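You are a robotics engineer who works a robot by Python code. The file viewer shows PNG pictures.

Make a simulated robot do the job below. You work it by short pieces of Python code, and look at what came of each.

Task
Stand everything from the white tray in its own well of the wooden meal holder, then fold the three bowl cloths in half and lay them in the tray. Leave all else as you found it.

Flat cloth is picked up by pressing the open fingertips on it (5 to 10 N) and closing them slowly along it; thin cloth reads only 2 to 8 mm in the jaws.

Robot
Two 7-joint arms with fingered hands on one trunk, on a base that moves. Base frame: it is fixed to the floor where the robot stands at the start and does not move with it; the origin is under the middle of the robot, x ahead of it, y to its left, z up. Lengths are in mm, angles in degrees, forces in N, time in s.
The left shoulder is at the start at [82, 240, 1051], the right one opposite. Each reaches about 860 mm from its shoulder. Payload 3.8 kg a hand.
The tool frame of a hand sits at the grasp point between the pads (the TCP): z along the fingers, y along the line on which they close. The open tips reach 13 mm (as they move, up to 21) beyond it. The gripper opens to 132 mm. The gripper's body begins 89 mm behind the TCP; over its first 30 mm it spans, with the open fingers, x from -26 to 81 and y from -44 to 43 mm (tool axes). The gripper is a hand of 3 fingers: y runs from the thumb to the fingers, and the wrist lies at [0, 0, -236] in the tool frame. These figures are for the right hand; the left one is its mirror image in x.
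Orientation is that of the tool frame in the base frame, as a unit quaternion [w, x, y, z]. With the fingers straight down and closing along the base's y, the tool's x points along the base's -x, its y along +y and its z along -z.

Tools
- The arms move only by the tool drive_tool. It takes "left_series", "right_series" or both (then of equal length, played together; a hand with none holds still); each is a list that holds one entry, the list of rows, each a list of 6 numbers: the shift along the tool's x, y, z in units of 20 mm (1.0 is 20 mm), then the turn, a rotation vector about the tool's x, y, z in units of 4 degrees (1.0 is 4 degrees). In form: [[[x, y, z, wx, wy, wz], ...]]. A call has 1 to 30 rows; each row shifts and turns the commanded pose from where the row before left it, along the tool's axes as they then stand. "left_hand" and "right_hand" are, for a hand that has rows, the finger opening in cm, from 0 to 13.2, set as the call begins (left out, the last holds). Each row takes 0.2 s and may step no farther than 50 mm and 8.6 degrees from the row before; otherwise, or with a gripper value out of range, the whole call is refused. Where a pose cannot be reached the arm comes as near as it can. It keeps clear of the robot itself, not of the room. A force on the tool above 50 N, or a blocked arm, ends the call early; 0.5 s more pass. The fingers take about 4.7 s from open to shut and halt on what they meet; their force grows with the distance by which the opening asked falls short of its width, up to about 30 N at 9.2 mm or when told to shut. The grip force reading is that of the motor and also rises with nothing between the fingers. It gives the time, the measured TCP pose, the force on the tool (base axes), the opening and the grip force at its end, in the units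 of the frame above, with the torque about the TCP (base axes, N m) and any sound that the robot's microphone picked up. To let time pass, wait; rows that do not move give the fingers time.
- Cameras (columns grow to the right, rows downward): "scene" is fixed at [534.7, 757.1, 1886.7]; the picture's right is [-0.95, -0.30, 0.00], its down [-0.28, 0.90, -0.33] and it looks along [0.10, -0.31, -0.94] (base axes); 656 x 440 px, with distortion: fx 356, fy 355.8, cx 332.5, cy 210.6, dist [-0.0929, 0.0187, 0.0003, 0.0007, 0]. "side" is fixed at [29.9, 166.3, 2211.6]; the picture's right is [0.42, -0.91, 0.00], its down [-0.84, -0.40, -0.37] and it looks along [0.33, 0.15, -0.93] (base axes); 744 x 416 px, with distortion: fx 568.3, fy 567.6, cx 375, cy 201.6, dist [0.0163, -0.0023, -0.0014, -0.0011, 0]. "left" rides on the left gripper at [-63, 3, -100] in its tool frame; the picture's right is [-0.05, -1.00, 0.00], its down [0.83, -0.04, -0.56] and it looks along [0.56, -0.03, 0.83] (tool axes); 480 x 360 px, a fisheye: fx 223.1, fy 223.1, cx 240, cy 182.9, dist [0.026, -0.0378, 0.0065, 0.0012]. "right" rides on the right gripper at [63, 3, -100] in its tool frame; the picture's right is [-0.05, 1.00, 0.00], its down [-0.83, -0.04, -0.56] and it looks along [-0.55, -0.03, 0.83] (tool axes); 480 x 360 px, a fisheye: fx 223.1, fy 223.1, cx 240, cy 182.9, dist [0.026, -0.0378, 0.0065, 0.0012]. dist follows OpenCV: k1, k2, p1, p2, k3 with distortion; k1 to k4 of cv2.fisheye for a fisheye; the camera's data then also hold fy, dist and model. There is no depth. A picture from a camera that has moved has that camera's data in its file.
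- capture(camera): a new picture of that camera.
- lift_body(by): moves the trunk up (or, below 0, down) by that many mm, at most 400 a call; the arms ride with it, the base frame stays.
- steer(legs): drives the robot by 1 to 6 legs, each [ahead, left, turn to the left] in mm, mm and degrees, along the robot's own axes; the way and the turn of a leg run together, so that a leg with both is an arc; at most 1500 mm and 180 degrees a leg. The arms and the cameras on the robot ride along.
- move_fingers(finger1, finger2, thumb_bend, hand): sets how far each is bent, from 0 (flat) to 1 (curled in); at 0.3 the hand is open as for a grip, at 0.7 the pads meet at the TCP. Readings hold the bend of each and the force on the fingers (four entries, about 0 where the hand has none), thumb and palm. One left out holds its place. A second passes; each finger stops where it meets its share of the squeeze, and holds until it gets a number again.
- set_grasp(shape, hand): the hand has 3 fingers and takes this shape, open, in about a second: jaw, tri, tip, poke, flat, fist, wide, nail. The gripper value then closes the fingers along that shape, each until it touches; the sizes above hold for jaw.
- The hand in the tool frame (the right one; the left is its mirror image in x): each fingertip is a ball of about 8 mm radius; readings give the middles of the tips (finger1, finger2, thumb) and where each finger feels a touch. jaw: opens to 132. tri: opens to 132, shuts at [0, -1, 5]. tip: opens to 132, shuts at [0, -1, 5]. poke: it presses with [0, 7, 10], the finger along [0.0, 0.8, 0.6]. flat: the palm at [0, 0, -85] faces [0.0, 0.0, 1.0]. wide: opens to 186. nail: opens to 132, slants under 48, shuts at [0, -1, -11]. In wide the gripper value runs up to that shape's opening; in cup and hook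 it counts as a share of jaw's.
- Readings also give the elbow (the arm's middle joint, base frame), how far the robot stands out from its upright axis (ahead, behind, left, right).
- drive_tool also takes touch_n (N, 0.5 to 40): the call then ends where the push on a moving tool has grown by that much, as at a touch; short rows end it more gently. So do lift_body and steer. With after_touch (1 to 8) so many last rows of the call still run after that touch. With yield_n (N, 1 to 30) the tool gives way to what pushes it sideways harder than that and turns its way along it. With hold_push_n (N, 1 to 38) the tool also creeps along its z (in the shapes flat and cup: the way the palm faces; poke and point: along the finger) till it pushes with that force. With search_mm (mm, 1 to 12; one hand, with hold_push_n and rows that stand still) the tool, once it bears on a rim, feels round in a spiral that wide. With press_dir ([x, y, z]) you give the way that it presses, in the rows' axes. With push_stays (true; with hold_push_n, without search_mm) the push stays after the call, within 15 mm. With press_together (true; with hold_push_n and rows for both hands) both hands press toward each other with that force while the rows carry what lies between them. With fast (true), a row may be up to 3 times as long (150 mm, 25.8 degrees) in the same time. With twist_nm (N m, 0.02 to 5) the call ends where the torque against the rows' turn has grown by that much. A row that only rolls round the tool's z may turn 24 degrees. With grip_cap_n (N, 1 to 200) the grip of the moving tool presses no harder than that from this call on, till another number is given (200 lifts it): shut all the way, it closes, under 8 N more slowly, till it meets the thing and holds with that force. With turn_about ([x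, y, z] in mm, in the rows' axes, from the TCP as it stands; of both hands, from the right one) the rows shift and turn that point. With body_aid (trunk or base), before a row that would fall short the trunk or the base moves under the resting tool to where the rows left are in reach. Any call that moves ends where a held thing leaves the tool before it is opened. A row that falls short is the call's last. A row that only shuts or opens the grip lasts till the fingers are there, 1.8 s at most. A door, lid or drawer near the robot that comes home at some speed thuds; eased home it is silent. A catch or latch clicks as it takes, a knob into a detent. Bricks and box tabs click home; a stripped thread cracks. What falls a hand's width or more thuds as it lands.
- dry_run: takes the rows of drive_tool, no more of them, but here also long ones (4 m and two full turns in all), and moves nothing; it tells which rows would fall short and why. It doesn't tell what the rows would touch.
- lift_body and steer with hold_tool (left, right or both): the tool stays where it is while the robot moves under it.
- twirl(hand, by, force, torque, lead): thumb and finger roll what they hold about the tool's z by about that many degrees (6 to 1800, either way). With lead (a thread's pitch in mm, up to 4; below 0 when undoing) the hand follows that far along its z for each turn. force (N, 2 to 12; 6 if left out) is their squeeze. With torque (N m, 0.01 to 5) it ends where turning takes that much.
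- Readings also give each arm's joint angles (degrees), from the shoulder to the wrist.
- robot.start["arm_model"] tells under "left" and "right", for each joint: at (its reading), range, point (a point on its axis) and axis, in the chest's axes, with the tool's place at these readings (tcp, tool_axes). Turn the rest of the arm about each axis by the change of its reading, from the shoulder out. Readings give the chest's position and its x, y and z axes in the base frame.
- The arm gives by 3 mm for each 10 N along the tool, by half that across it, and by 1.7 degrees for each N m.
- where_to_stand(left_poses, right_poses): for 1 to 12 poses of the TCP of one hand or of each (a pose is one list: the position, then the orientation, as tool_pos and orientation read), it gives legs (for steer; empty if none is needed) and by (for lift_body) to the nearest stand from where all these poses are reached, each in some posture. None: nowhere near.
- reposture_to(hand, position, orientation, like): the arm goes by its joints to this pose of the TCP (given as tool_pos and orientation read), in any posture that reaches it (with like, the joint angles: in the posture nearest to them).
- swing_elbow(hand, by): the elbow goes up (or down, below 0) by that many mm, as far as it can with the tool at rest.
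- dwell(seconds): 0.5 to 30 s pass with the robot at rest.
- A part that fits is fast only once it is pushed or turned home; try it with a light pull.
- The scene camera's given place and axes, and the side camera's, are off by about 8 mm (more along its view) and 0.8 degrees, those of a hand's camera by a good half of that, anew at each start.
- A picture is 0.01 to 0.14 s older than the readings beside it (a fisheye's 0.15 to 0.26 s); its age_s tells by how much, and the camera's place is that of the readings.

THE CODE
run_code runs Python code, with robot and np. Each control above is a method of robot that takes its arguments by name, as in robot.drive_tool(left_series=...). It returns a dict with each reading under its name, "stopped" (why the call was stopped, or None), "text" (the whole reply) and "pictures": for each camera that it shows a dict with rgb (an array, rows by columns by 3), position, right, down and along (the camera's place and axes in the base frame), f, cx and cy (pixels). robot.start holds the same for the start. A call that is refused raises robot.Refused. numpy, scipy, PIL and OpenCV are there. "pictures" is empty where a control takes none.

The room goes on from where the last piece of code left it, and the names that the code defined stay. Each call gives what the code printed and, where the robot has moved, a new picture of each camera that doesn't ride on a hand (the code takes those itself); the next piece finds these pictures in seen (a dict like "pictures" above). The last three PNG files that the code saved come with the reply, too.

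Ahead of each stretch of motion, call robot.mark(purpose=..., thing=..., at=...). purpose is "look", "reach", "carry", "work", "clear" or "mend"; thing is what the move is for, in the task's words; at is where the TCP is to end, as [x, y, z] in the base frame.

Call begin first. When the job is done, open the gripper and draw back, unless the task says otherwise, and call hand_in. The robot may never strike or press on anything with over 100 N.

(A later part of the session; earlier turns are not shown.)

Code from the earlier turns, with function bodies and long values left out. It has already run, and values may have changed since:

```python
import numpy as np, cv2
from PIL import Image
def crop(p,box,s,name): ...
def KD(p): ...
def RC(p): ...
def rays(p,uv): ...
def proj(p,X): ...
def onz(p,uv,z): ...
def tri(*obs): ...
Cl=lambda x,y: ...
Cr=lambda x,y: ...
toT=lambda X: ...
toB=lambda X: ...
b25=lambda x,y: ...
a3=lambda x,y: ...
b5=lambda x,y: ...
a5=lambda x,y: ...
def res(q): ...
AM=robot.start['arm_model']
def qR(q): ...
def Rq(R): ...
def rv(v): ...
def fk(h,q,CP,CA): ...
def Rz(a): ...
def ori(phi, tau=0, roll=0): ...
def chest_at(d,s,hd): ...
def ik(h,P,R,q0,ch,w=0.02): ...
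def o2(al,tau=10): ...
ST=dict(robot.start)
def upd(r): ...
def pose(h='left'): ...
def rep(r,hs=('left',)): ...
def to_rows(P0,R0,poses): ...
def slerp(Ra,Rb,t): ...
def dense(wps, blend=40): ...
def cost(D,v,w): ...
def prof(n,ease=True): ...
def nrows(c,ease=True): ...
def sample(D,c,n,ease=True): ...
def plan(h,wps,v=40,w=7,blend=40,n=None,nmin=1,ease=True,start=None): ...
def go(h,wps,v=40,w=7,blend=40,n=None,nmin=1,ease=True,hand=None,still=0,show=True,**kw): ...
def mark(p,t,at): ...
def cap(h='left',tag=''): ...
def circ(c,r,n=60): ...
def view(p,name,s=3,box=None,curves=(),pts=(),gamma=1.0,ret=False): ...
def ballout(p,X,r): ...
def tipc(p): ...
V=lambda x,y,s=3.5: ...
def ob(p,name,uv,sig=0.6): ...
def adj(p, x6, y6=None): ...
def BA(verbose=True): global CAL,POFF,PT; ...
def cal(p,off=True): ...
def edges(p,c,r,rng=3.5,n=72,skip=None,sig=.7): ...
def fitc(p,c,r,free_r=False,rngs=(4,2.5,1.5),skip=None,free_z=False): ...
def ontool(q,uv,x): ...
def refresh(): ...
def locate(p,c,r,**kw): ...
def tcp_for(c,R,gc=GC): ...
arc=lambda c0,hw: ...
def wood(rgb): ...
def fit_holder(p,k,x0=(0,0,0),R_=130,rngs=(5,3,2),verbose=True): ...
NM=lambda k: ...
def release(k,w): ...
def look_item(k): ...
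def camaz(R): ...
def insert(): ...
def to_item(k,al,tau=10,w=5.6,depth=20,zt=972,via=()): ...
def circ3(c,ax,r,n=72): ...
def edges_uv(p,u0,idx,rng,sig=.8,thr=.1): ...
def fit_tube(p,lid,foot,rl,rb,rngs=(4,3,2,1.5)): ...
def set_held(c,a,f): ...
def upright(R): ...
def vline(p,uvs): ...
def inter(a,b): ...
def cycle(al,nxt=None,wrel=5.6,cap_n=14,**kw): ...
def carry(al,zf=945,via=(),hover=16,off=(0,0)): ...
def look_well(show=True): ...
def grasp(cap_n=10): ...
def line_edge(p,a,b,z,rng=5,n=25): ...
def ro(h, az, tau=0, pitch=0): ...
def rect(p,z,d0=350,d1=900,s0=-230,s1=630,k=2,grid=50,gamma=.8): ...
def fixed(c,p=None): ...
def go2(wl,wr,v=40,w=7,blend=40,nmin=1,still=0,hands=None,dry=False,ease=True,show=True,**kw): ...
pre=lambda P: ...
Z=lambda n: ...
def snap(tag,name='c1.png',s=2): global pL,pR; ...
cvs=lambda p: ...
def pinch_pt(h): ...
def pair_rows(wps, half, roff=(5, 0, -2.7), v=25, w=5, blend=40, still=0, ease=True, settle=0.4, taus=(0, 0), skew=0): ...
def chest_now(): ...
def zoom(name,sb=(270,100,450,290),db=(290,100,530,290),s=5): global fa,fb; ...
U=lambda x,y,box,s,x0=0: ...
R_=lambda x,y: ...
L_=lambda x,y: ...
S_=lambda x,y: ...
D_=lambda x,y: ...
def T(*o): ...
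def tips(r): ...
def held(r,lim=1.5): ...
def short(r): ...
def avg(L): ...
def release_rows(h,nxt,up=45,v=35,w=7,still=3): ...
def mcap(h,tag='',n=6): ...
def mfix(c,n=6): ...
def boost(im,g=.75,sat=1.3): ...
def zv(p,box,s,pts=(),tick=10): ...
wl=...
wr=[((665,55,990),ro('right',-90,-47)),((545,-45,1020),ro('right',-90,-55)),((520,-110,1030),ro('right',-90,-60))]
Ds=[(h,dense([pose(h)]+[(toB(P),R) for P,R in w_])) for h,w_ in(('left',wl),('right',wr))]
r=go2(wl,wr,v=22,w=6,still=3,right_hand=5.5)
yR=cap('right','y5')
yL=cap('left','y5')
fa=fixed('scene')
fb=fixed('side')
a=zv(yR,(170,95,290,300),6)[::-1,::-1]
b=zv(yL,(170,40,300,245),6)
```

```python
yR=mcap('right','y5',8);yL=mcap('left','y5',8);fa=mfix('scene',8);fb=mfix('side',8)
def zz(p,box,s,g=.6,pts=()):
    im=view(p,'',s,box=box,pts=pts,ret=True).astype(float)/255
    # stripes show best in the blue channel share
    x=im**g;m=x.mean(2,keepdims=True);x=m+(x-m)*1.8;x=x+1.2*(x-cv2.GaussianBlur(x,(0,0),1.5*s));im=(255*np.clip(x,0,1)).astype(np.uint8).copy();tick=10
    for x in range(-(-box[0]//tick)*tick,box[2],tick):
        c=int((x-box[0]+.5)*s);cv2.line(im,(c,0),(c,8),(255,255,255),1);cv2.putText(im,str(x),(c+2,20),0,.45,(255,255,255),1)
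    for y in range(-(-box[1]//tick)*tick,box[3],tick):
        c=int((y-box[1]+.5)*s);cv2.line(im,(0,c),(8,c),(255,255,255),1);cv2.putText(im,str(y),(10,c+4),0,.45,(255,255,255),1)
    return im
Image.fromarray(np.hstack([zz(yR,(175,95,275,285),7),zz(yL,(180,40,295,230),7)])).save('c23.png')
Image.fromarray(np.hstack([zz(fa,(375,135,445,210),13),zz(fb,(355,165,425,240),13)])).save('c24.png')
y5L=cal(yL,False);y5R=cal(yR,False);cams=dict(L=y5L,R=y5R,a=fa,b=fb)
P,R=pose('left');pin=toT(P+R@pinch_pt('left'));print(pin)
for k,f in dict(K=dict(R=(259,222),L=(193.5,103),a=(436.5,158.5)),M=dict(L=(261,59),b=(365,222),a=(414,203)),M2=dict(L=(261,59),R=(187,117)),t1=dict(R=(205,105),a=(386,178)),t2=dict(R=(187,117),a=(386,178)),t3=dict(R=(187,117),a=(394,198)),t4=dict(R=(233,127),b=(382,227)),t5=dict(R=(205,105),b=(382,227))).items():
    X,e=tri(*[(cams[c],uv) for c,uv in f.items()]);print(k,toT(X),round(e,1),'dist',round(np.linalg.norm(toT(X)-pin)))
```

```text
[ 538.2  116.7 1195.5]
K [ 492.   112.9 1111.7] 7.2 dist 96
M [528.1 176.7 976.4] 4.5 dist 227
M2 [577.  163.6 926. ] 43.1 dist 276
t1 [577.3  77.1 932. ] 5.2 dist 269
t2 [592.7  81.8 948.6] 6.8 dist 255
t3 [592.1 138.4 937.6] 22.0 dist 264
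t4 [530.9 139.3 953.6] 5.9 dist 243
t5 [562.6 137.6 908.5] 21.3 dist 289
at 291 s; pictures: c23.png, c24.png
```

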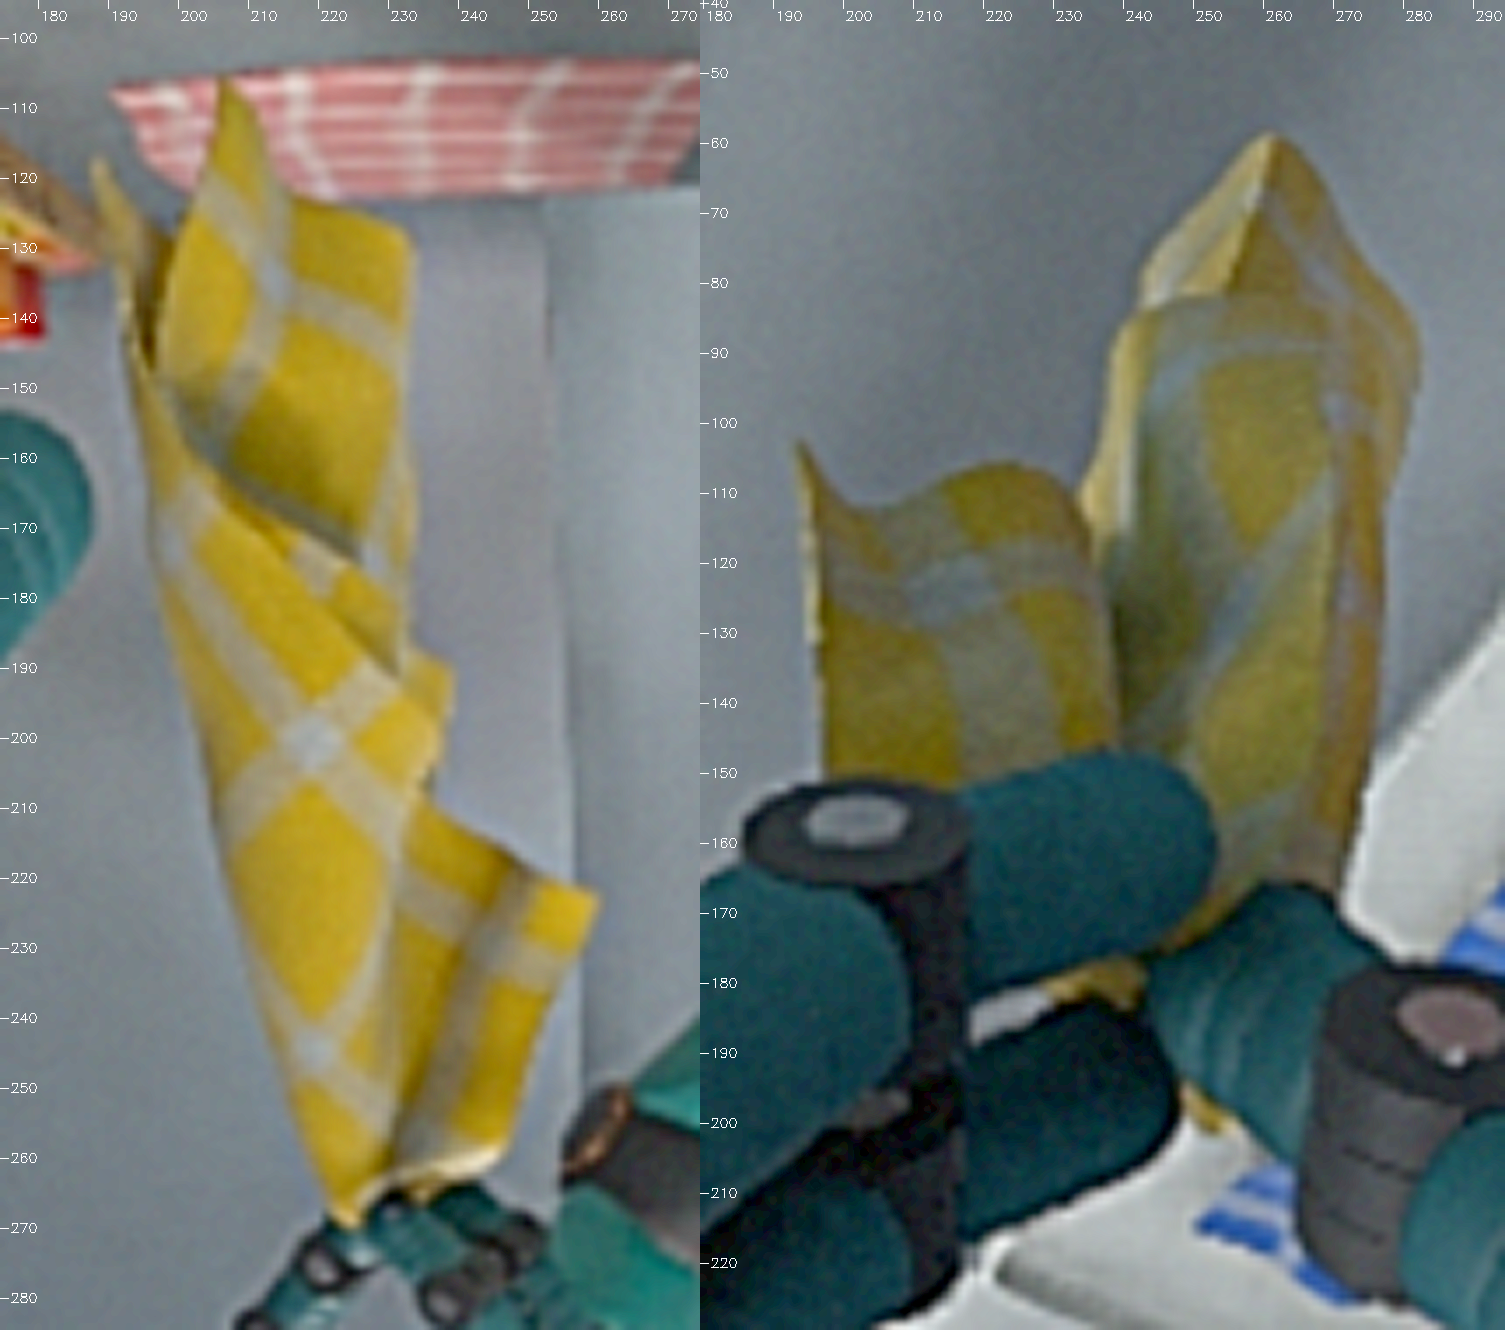

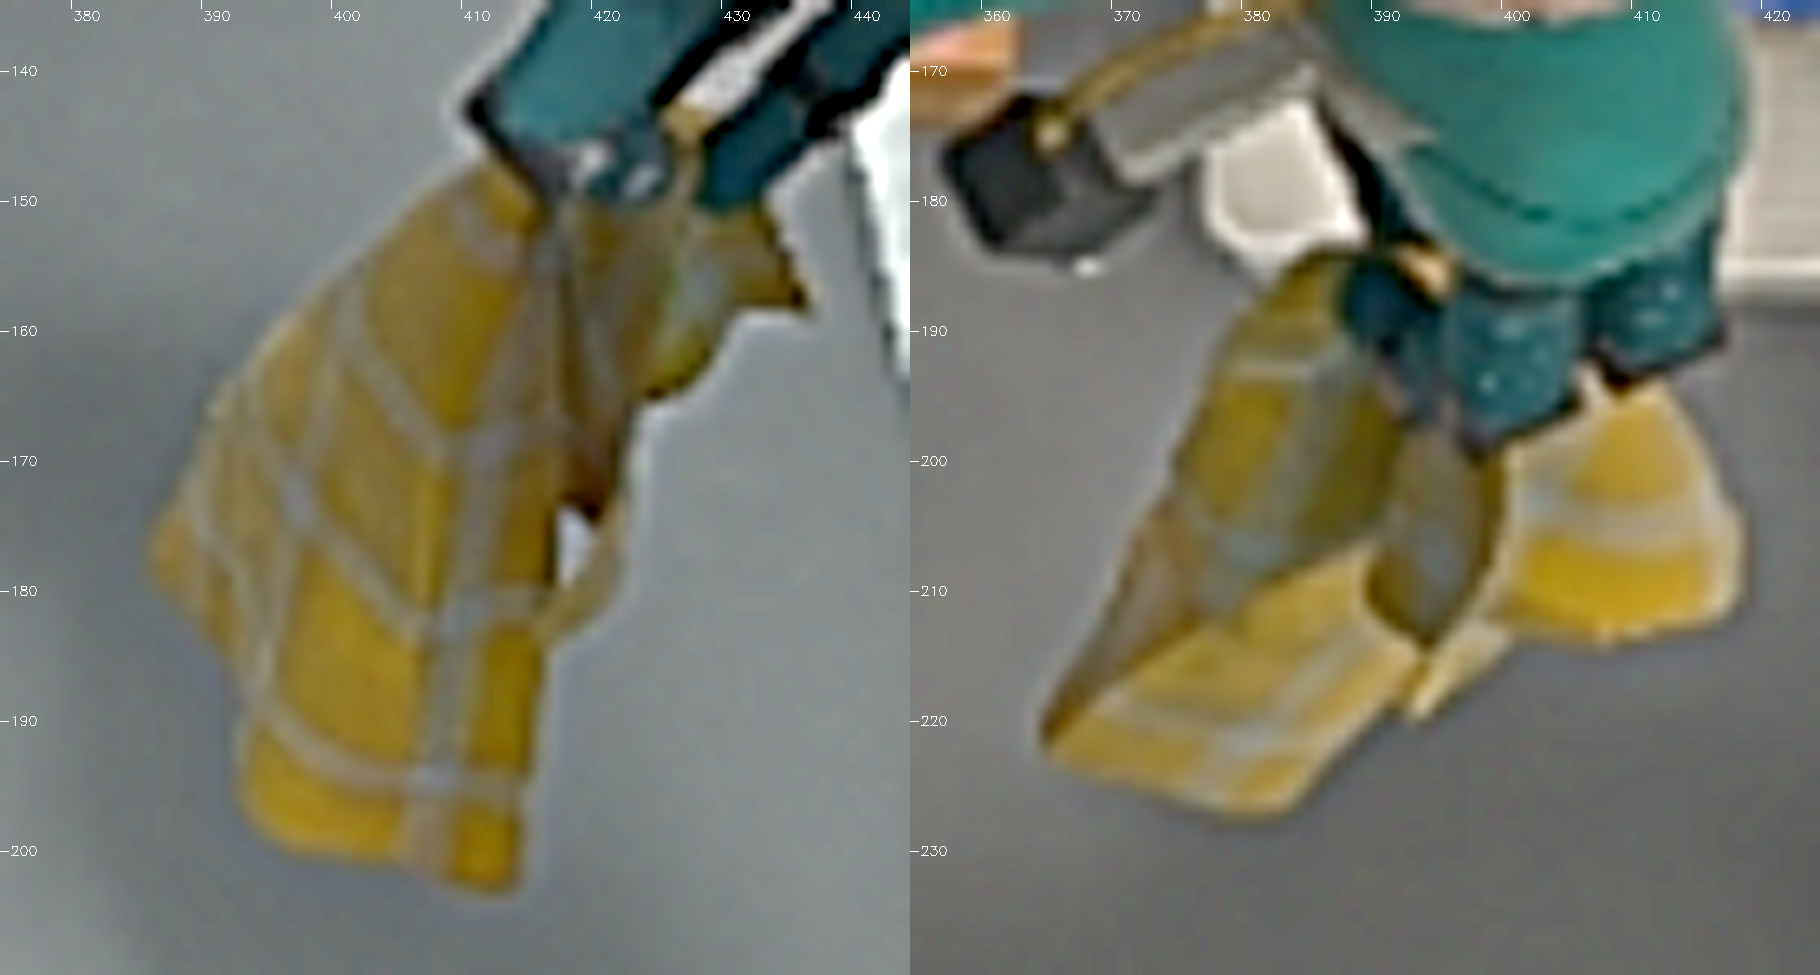

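```python
print('left tips in R cam',proj(y5R,np.array([P+R@np.array(t) for t in ST['left_fingertips']])))
Image.fromarray(zz(yR,(200,205,270,300),12,pts=[proj(y5R,np.array([P+R@np.array(t) for t in ST['left_fingertips']]))])).save('c25.png')
for k,f in dict(K=dict(R=(260,222),L=(193.5,102)),c00=dict(R=(246,231),L=(215,123)),e1=dict(R=(249,219),L=(212,109)),e2=dict(R=(256,232),L=(196,122)),e3=dict(R=(236,211),L=(230,108)),Kb=dict(R=(260,222),b=(417.5,210)),Ka=dict(R=(260,222),a=(436.7,158.7)),KLa=dict(L=(193.5,102),a=(436.7,158.7)),K2=dict(a=(420,174.5),b=(393.5,214.5)),K2b=dict(a=(420,174.5),L=(241,84)),q=dict(b=(393.5,219.5),R=(238.5,190)),q2=dict(b=(393.5,214.5),R=(238.5,190))).items():
    X,e=tri(*[(cams[c],uv) for c,uv in f.items()]);print(k,toT(X),round(e,1),'dist',round(np.linalg.norm(toT(X)-pin)))
print(AM['left']['range'],AM['right']['range'])
```

```text
left tips in R cam [[242.5 268.4]
 [235.5 274.5]
 [233.2 270.5]]
K [ 493.3  110.1 1109.5] 4.3 dist 97
c00 [ 516.6  106.6 1121.7] 3.2 dist 78
e1 [ 510.3  110.6 1103.7] 4.3 dist 96
e2 [ 502.    99.8 1122.2] 2.5 dist 83
e3 [ 527.6  115.8 1090.6] 7.2 dist 105
Kb [ 507.1   65.9 1100.7] 7.4 dist 112
Ka [ 492.6  117.8 1113.3] 5.0 dist 94
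KLa [ 488.   113.  1112.4] 2.6 dist 97
K2 [ 518.9  120.  1047.8] 6.1 dist 149
K2b [ 520.6  136.  1066.2] 2.8 dist 132
q [ 519.6  113.9 1054.6] 10.7 dist 142
q2 [ 524.8  114.6 1056.5] 5.2 dist 140
[[-66.0, 170.0], [-23.0, 147.0], [-147.0, 147.0], [2.0, 144.0], [-164.0, 164.0], [-115.0, 115.0], [-172.0, 172.0]] [[-66.0, 170.0], [-23.0, 147.0], [-147.0, 147.0], [2.0, 144.0], [-164.0, 164.0], [-115.0, 115.0], [-172.0, 172.0]]
at 291 s; pictures: c25.png
```

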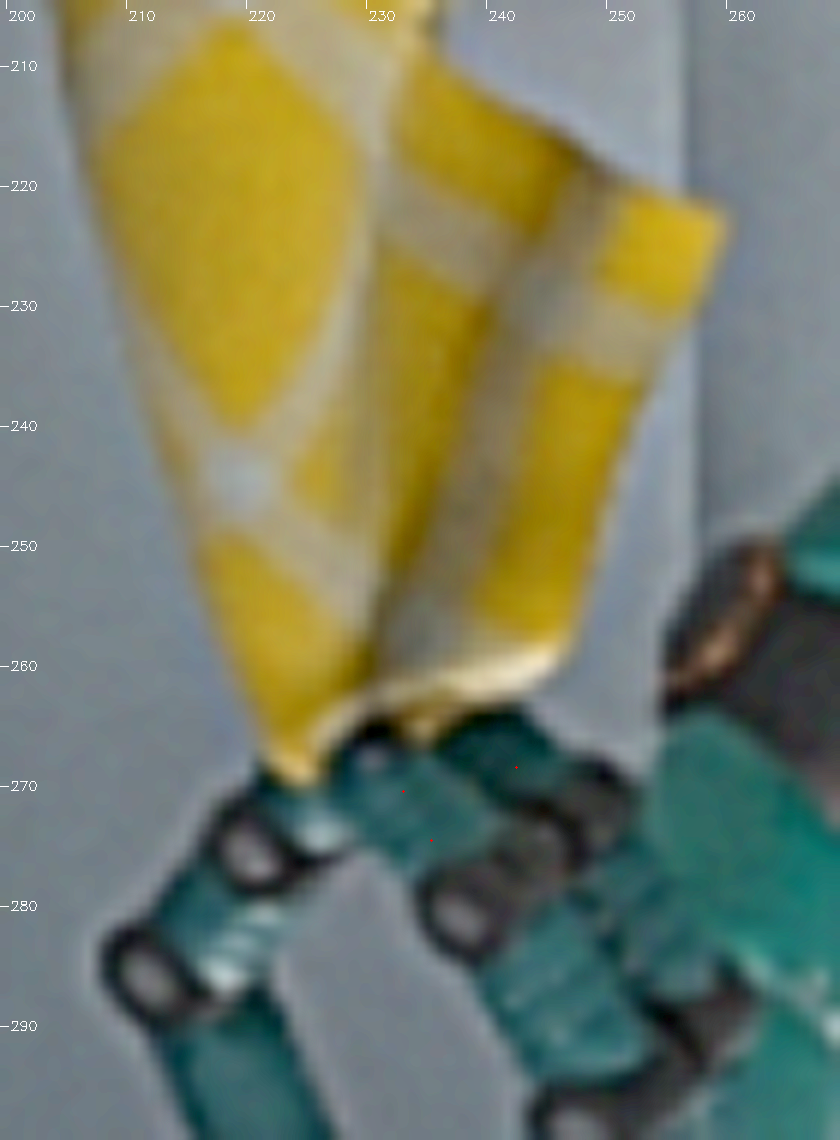

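```python
RL1=ro('left',175,0,8);pl=toT(RL1@pinch_pt('left'));PL1=np.array((600,100,1230.))-pl
RK=ro('right',-124,-65);zK=toT(RK[:,2]);tgt=np.array((597,71,1149.));pre=tgt-55*zK
print(PL1,zK,pre)
wl=[(PL1,RL1)];wr=[((535,-50,1130),ro('right',-108,-62)),(pre,RK)]
go2(wl,wr,v=22,w=5,dry=True)
go2(wl+[(PL1,RL1)],wr+[(tgt,RK)],v=22,w=5,dry=True)
for h,w_ in(('left',wl),('right',wr+[(tgt,RK)])):
    q=np.array(ST[h+'_joint angles']);D=dense([pose(h)]+[(toB(P),R) for P,R in w_])
    for P,R in D[::15]+[D[-1]]:
        q,e,pts=ik(h,P,R,q,chest_now())
    print(h,toT(P),'elbow',toT(pts[3]),'wrist',toT(pts[5]),round(e,1),q)
```

```text
[ 598.7   90.4 1232.9] [ 0.5  0.8 -0.4] [ 569.1   29.7 1172.2]
13 every row is in reach
left fingertips at the last pose, as now bent (base frame): [[503.0, 319.0, 1228.0], [526.0, 326.0, 1232.0], [511.0, 334.0, 1231.0]]
right fingertips at the last pose, as now bent (base frame): [[477.0, 257.0, 1158.0], [479.0, 267.0, 1180.0], [549.0, 248.0, 1170.0]]
14 every row is in reach
left fingertips at the last pose, as now bent (base frame): [[503.0, 318.0, 1228.0], [526.0, 326.0, 1232.0], [511.0, 333.0, 1231.0]]
right fingertips at the last pose, as now bent (base frame): [[487.0, 306.0, 1135.0], [489.0, 316.0, 1157.0], [558.0, 297.0, 1146.0]]
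left [ 598.7   90.4 1232.9] elbow [ 437.4  323.8 1330.9] wrist [ 565.8   90.3 1466.9] 0.0 [167.   50.6 -88.7  73.8 -51.9 109.5 147.8]
right [ 597.   71. 1149.] elbow [ 366.9 -382.2 1285.6] wrist [ 477.2 -106.5 1248.9] 0.0 [ -3.8 144.   65.7 123.9  90.6 -20.6 -39.3]
at 291 s; pictures: scene, side
```

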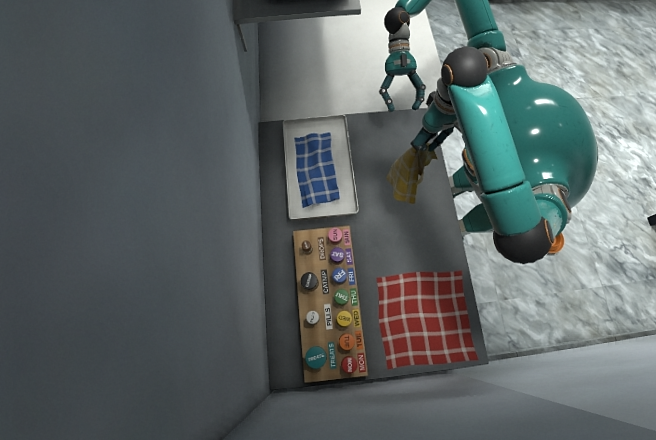

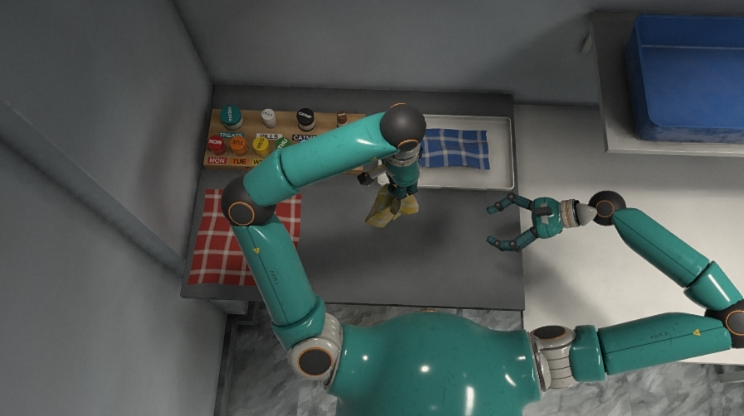

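```python
def dry_long(**wps):
    a={}
    for h,w_ in wps.items():
        a[h+'_series']=[to_rows(*pose(h),[(toB(P),R) for P,R in w_])]
    print(robot.dry_run(**a)['text'])
dry_long(right=wr+[(tgt,RK),((590,20,1200),ro('right',-110,-50)),((560,-40,1210),ro('right',-90,-30)),((600,-130,1140),ro('right',-90,-20,10)),((720,-130,1110),ro('right',-90,-15,25)),((855,-130,985),ro('right',-90,-10,38)),((725,-130,895),ro('right',-90,0,20))])
```

```text
every row is in reach
right fingertips at the last pose, as now bent (base frame): [[694.0, 141.0, 878.0], [684.0, 163.0, 878.0], [751.0, 178.0, 903.0]]
at 291 s; pictures: scene, side
```

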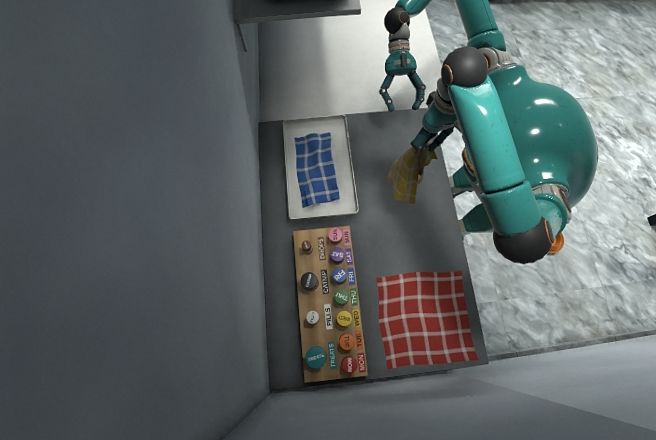

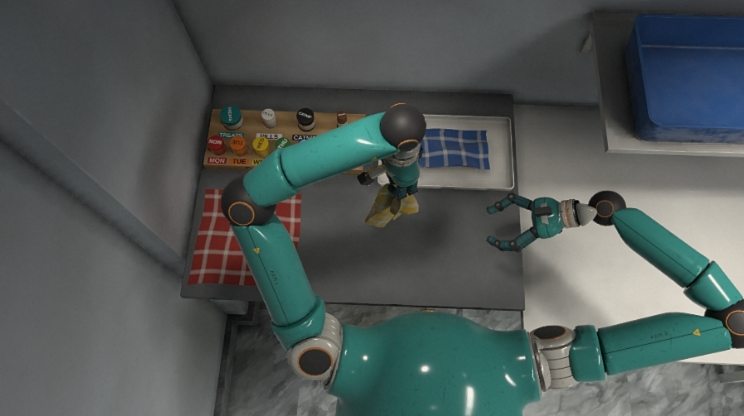

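```python
mark('reach','yellow bowl cloth',tuple(pre))
r=go2(wl,wr,v=22,w=5,still=4,right_hand=3.6);tips(r)
def look(tag,name,n=1):
    global yL,yR,fa,fb
    yL=mcap('left',tag,n);yR=mcap('right',tag,n);fa=mfix('scene',n);fb=mfix('side',n)
    Image.fromarray(np.hstack([zv(yL,(0,0,480,360),2,tick=20),zv(yR,(0,0,480,360),2,tick=20)])).save(name)
look('y6','c26.png')
Image.fromarray(np.hstack([zv(fa,(320,90,470,250),6),zv(fb,(320,100,470,260),6)])).save('c27.png')
```

```text
t 294.7 stopped: None chest [170.4, 103.4, 1063.0] {}
  left T [ 599.1   90.3 1233. ] z-axis [ 14.1  -0.4 -99. ] camaz 175.1 F [ 0.3  0.2 -0.5] w 2.9 gf 10.9 [0.0, 0.0, 0.0, 0.1, 0.0, 0.1] 
    elbow [ 432.9  324.2 1335. ] q [168.4, 50.8, -91.2, 74.0, -50.6, 108.3, 147.1]
  right T [ 570.    30.  1171.4] z-axis [ 50.4  75.2 -42.5] camaz -123.7 F [ 0.9 -0.2  0. ] w 35.2 gf 0.0 [0.0, 0.0, 0.0, 0.0, 0.0, 0.0] 
    elbow [ 464.5 -425.1 1162. ] q [118.7, 75.6, -39.5, 135.0, 86.4, -59.0, -42.9]
   left 2.9 10.9 [[-12.3, -4.4, 3.3], [12.5, -3.1, 3.0], [0.1, -15.6, 2.1]] [0.75, 0.75, 0.64]
   right 35.2 0.0 [[12.4, 26.5, 5.0], [-12.2, 25.9, 5.3], [0.0, -26.9, 4.4]] [0.59, 0.59, 0.59]
at 296 s; pictures: scene, side, c26.png, c27.png
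```

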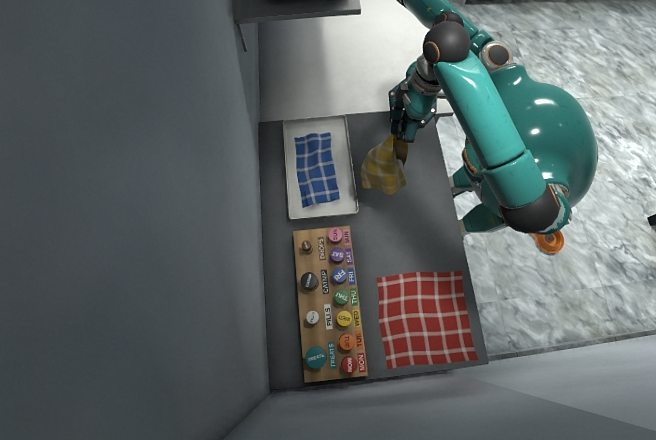

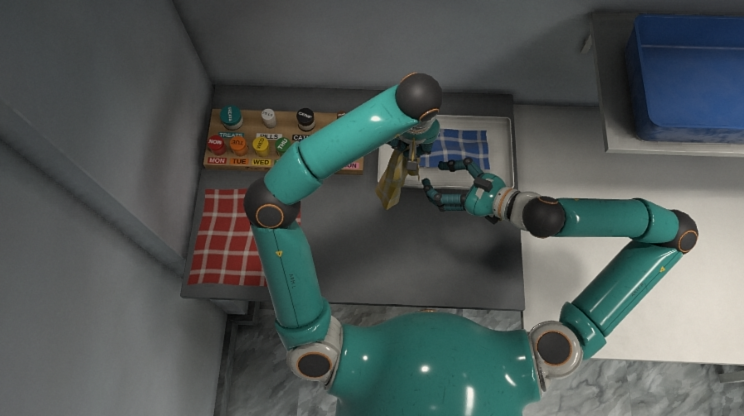

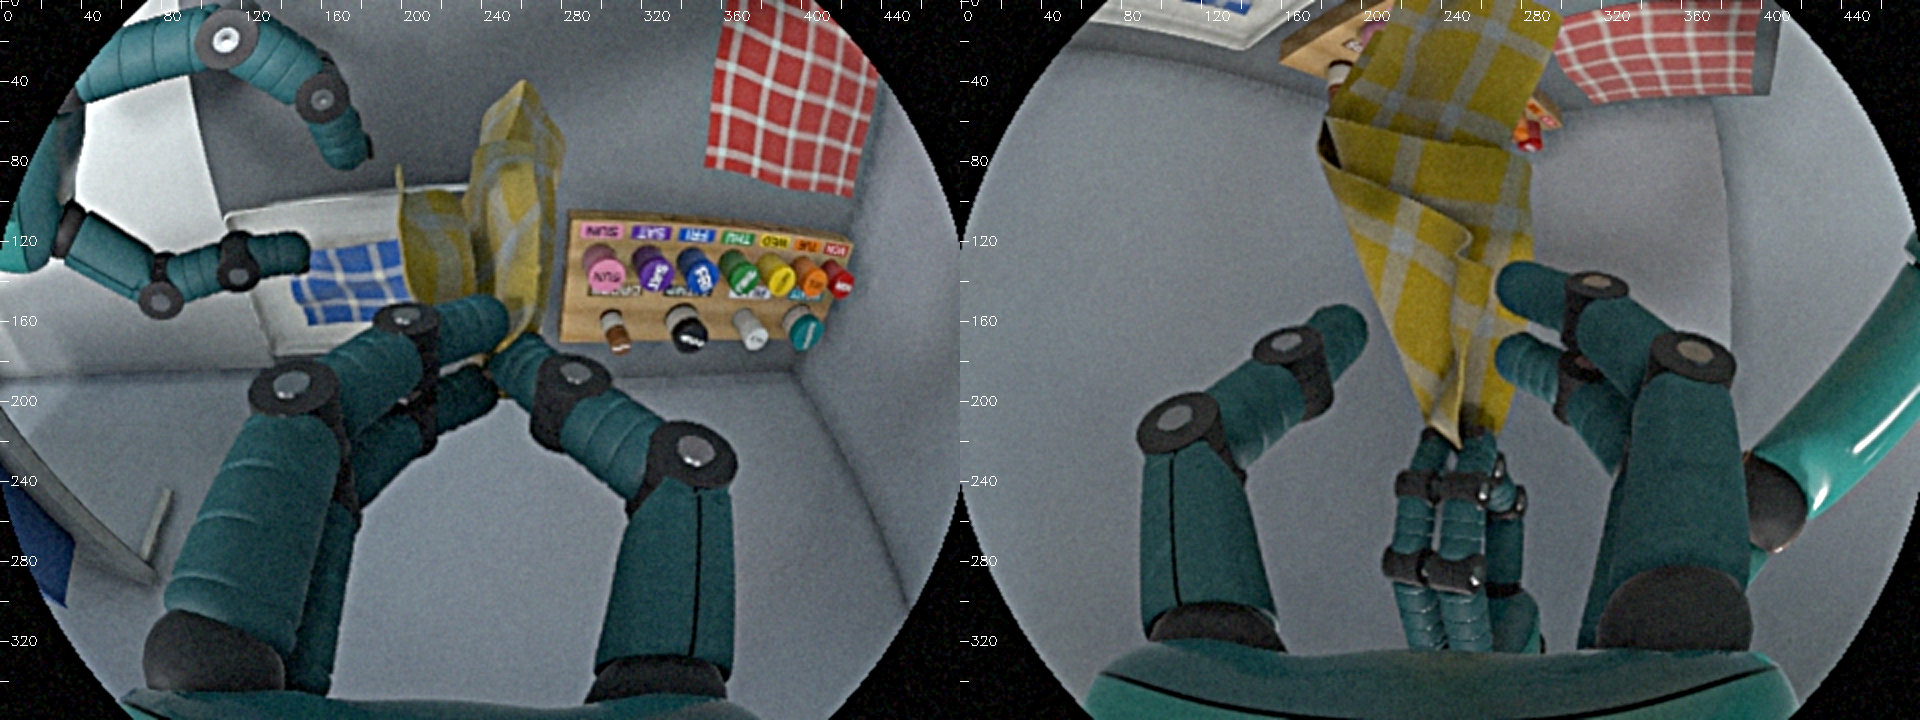

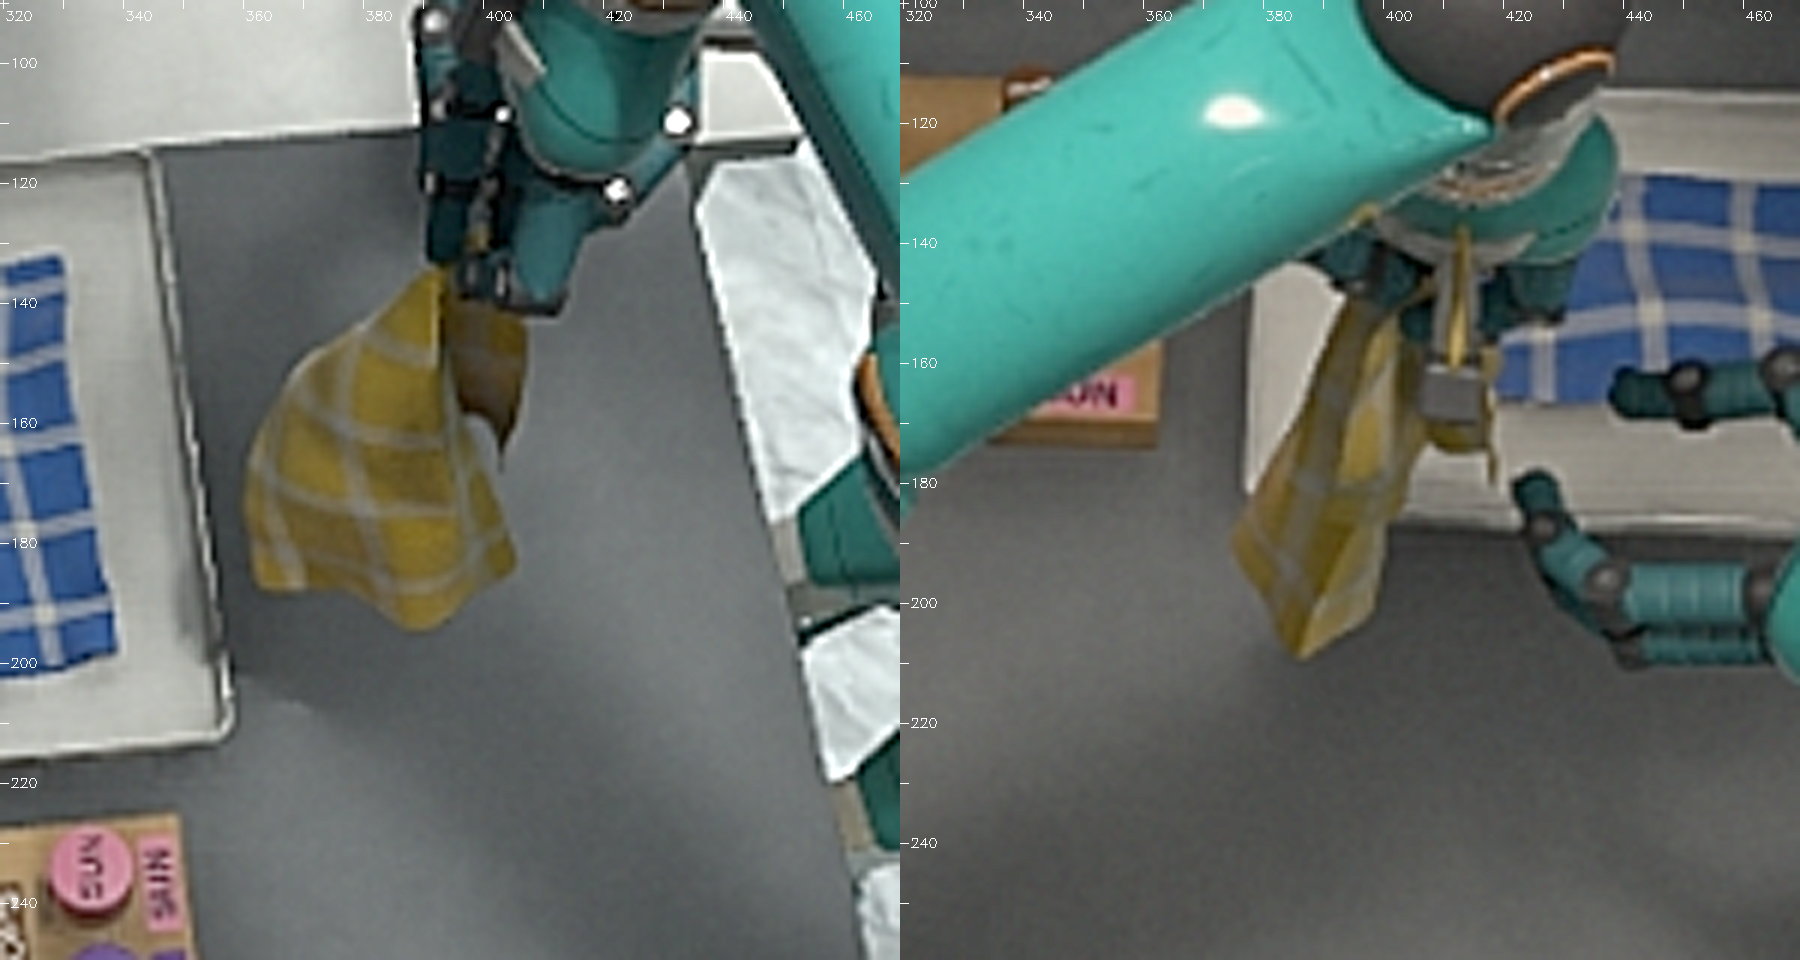

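```python
look('y7','c26.png',5)
y7L=cal(yL,False);y7R=cal(yR,False);cams=dict(L=y7L,R=y7R,a=fa,b=fb)
Pr,Rr=pose('right');Pl,Rl=pose('left')
rt=np.array([Pr+Rr@np.array(t) for t in ST['right_fingertips']]);lt=np.array([Pl+Rl@np.array(t) for t in ST['left_fingertips']])
Image.fromarray(np.hstack([zz(yL,(120,40,270,190),6,pts=[proj(y7L,rt)]),zz(yR,(170,90,320,240),6,g=.8,pts=[proj(y7R,lt)])])).save('c28.png')
print(proj(y7L,rt),proj(y7R,lt))
for k,f in dict(K=dict(R=(246,127),L=(199,81)),Kb=dict(R=(246,127),b=(418.3,180)),KLb=dict(L=(199,81),b=(418.3,180))).items():
    X,e=tri(*[(cams[c],uv) for c,uv in f.items()]);print(k,toT(X),round(e,1),'tool',Rr.T@(X-Pr))
```

```text
[[168.3  58.4]
 [173.1  72.4]
 [143.9 124.8]] [[269.3 230.7]
 [244.3 231.2]
 [262.2 228. ]]
K [ 577.6   58.3 1140.5] 5.8 tool [16.2  9.4 38.3]
Kb [ 576.6   62.2 1138.5] 9.2 tool [16.8 12.4 41.6]
KLb [ 571.6   63.7 1135.4] 3.6 tool [20.3 17.4 41.5]
at 296 s; pictures: c26.png, c28.png
```

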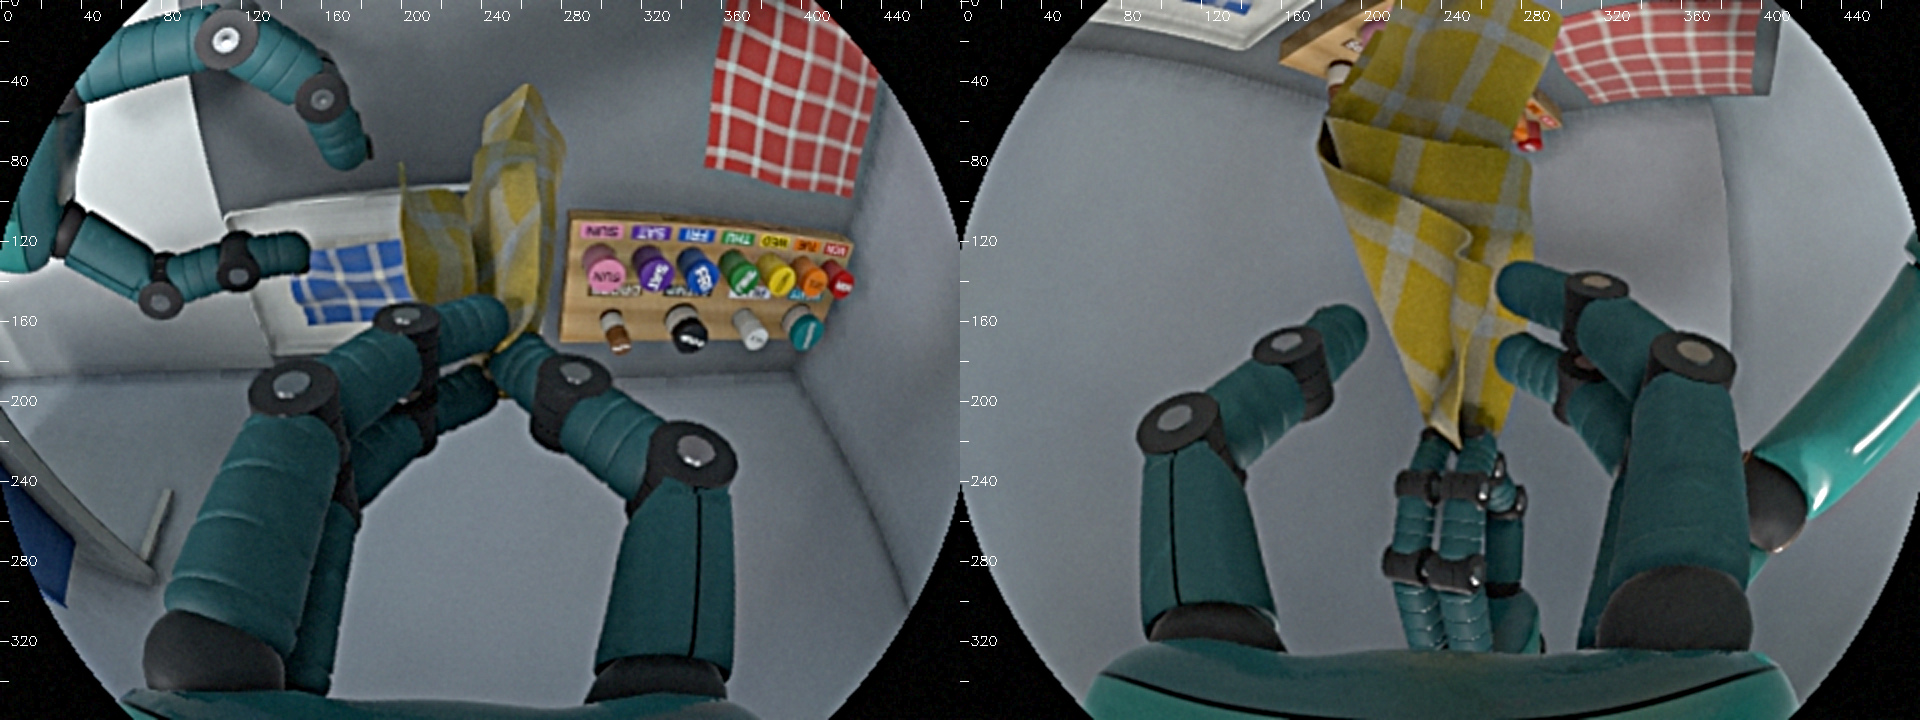

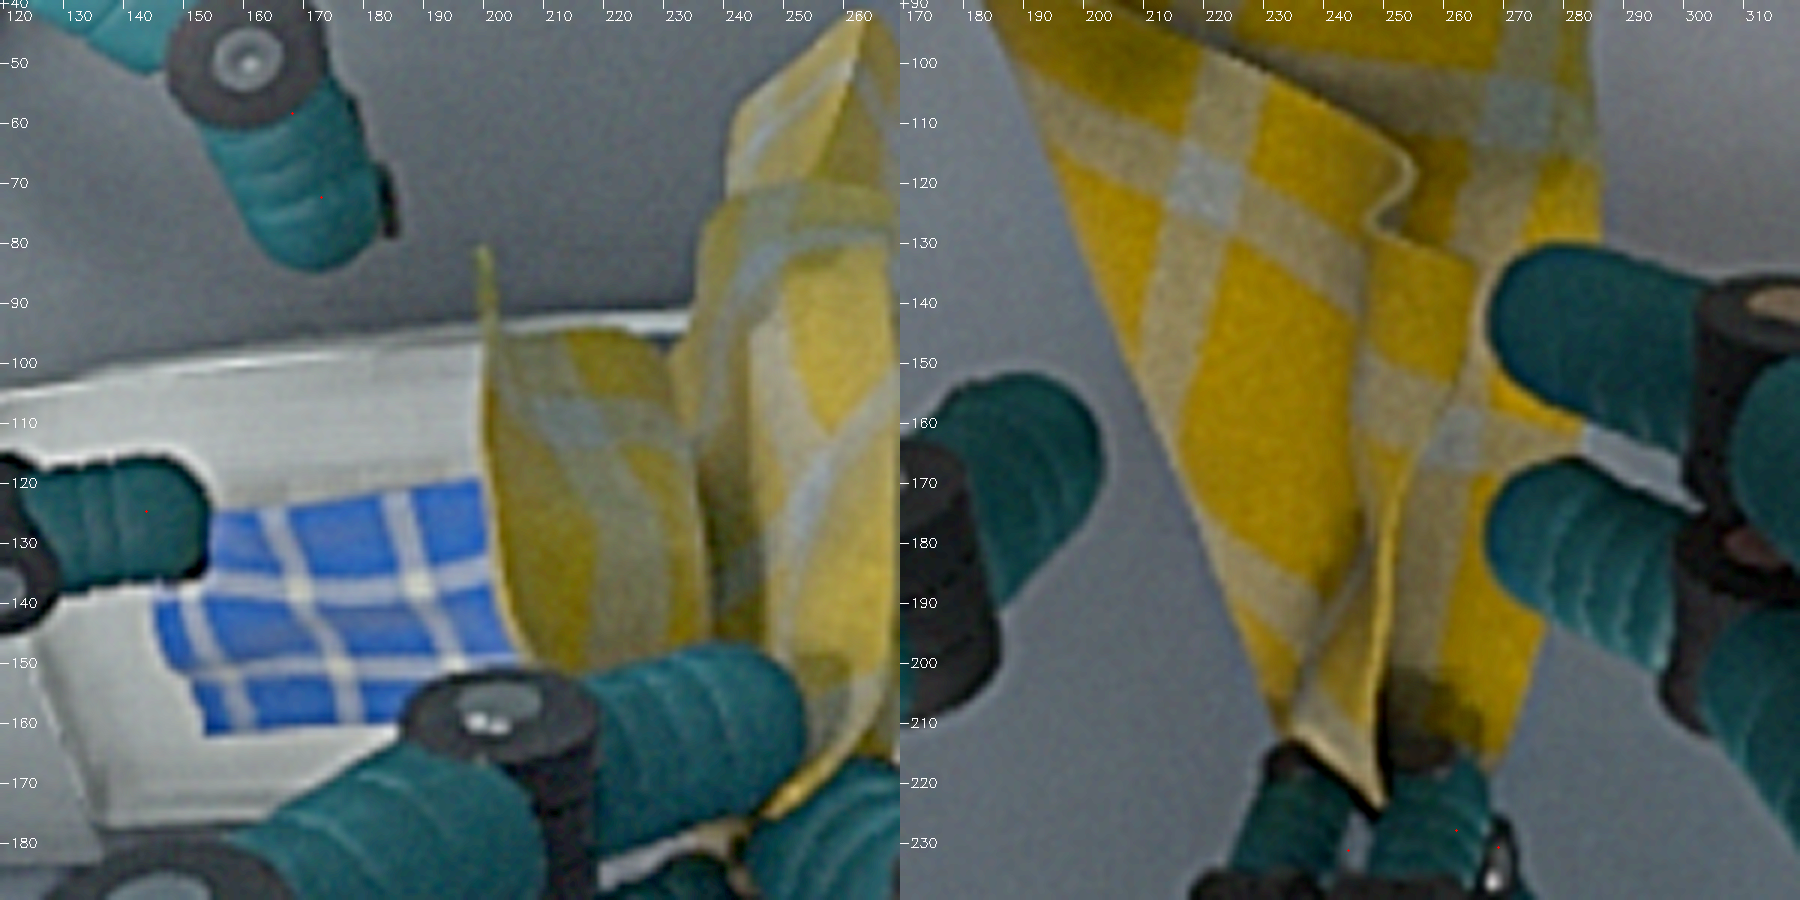

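```python
FX={}
for k,f in dict(K=dict(R=(266,134),L=(200,80.5)),Kb=dict(R=(266,134),b=(418.3,180)),c00=dict(R=(246,152),L=(215,110)),top=dict(R=(258,161),L=(199.5,107)),side=dict(R=(247,127),L=(211,95)),side2=dict(R=(255,118),L=(232,100)),top2=dict(R=(250,195),L=(203,140))).items():
    X,e=tri(*[(cams[c],uv) for c,uv in f.items()]);FX[k]=X;print(k,toT(X),round(e,1),'tool',Rr.T@(X-Pr))
```

```text
K [ 571.    63.2 1147. ] 0.8 tool [10.1 17.6 35.9]
Kb [ 568.8   65.5 1145.5] 4.1 tool [11.1 20.7 37.1]
c00 [ 593.5   73.7 1158.5] 1.6 tool [-9.3  4.8 50.2]
top [ 583.    65.8 1166.5] 2.6 tool [-11.3   9.1  35.6]
side [ 587.8   69.  1140.1] 2.3 tool [10.3  6.8 51.6]
side2 [ 594.4   87.2 1132. ] 0.0 tool [ 9.7 11.6 72.1]
top2 [ 594.8   71.3 1193.7] 3.5 tool [-40.6   2.3  34. ]
at 296 s; pictures: none, as the robot has not moved
```

```python
g1=toT(Pr+Rr@np.array([-7,7,20.]));g2=toT(Pr+Rr@np.array([-9,7,51.]))
mark('reach','yellow bowl cloth',tuple(g2))
r=go('right',[(g1,Rr),(g2,Rr)],v=14,blend=10)
r=upd(robot.drive_tool(right_series=Z(7),right_hand=0,grip_cap_n=11));rep(r,('left','right'));tips(r)
look('y8','c29.png',1)
```

```text
t 297.1 stopped: None chest [170.2, 103.2, 1063.6] {}
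  right T [ 591.7   75.5 1157.8] z-axis [ 50.4  75.2 -42.5] camaz -123.7 F [ 0.5 -0.  -0.1] w 35.2 gf 0.1 [0.0, 0.0, 0.0, 0.1, 0.0, 0.0] 
    elbow [ 500.9 -382.9 1160.2] q [121.0, 66.0, -46.5, 131.0, 76.5, -59.9, -38.9]
t 300.7 stopped: None chest [170.2, 103.2, 1063.6] {}
  left T [ 599.1   90.3 1232.9] z-axis [ 14.1  -0.4 -99. ] camaz 175.1 F [-0.1  0.4 -0.5] w 2.9 gf 11.2 [0.1, 0.0, 0.1, 0.1, 0.1, 0.1] 
    elbow [ 432.9  324.2 1335. ] q [168.3, 50.8, -91.2, 74.1, -50.6, 108.2, 147.2]
  right T [ 591.5   75.4 1158. ] z-axis [ 50.4  75.2 -42.5] camaz -123.7 F [ 0.5 -0.1 -0.1] w 0.0 gf 10.5 [0.1, 0.0, 0.0, 0.0, 0.0, 0.1] 
    elbow [ 500.9 -382.9 1160.2] q [121.0, 66.1, -46.4, 131.1, 76.5, -59.9, -38.8]
   left 2.9 11.2 [[-12.3, -4.4, 3.3], [12.5, -3.1, 3.0], [0.1, -15.6, 2.1]] [0.75, 0.75, 0.64]
   right 0.0 10.5 [[12.2, 6.0, 6.7], [-11.8, 5.8, 5.9], [1.0, -4.4, 6.5]] [0.7, 0.7, 0.7]
at 301 s; pictures: scene, side, c29.png
```

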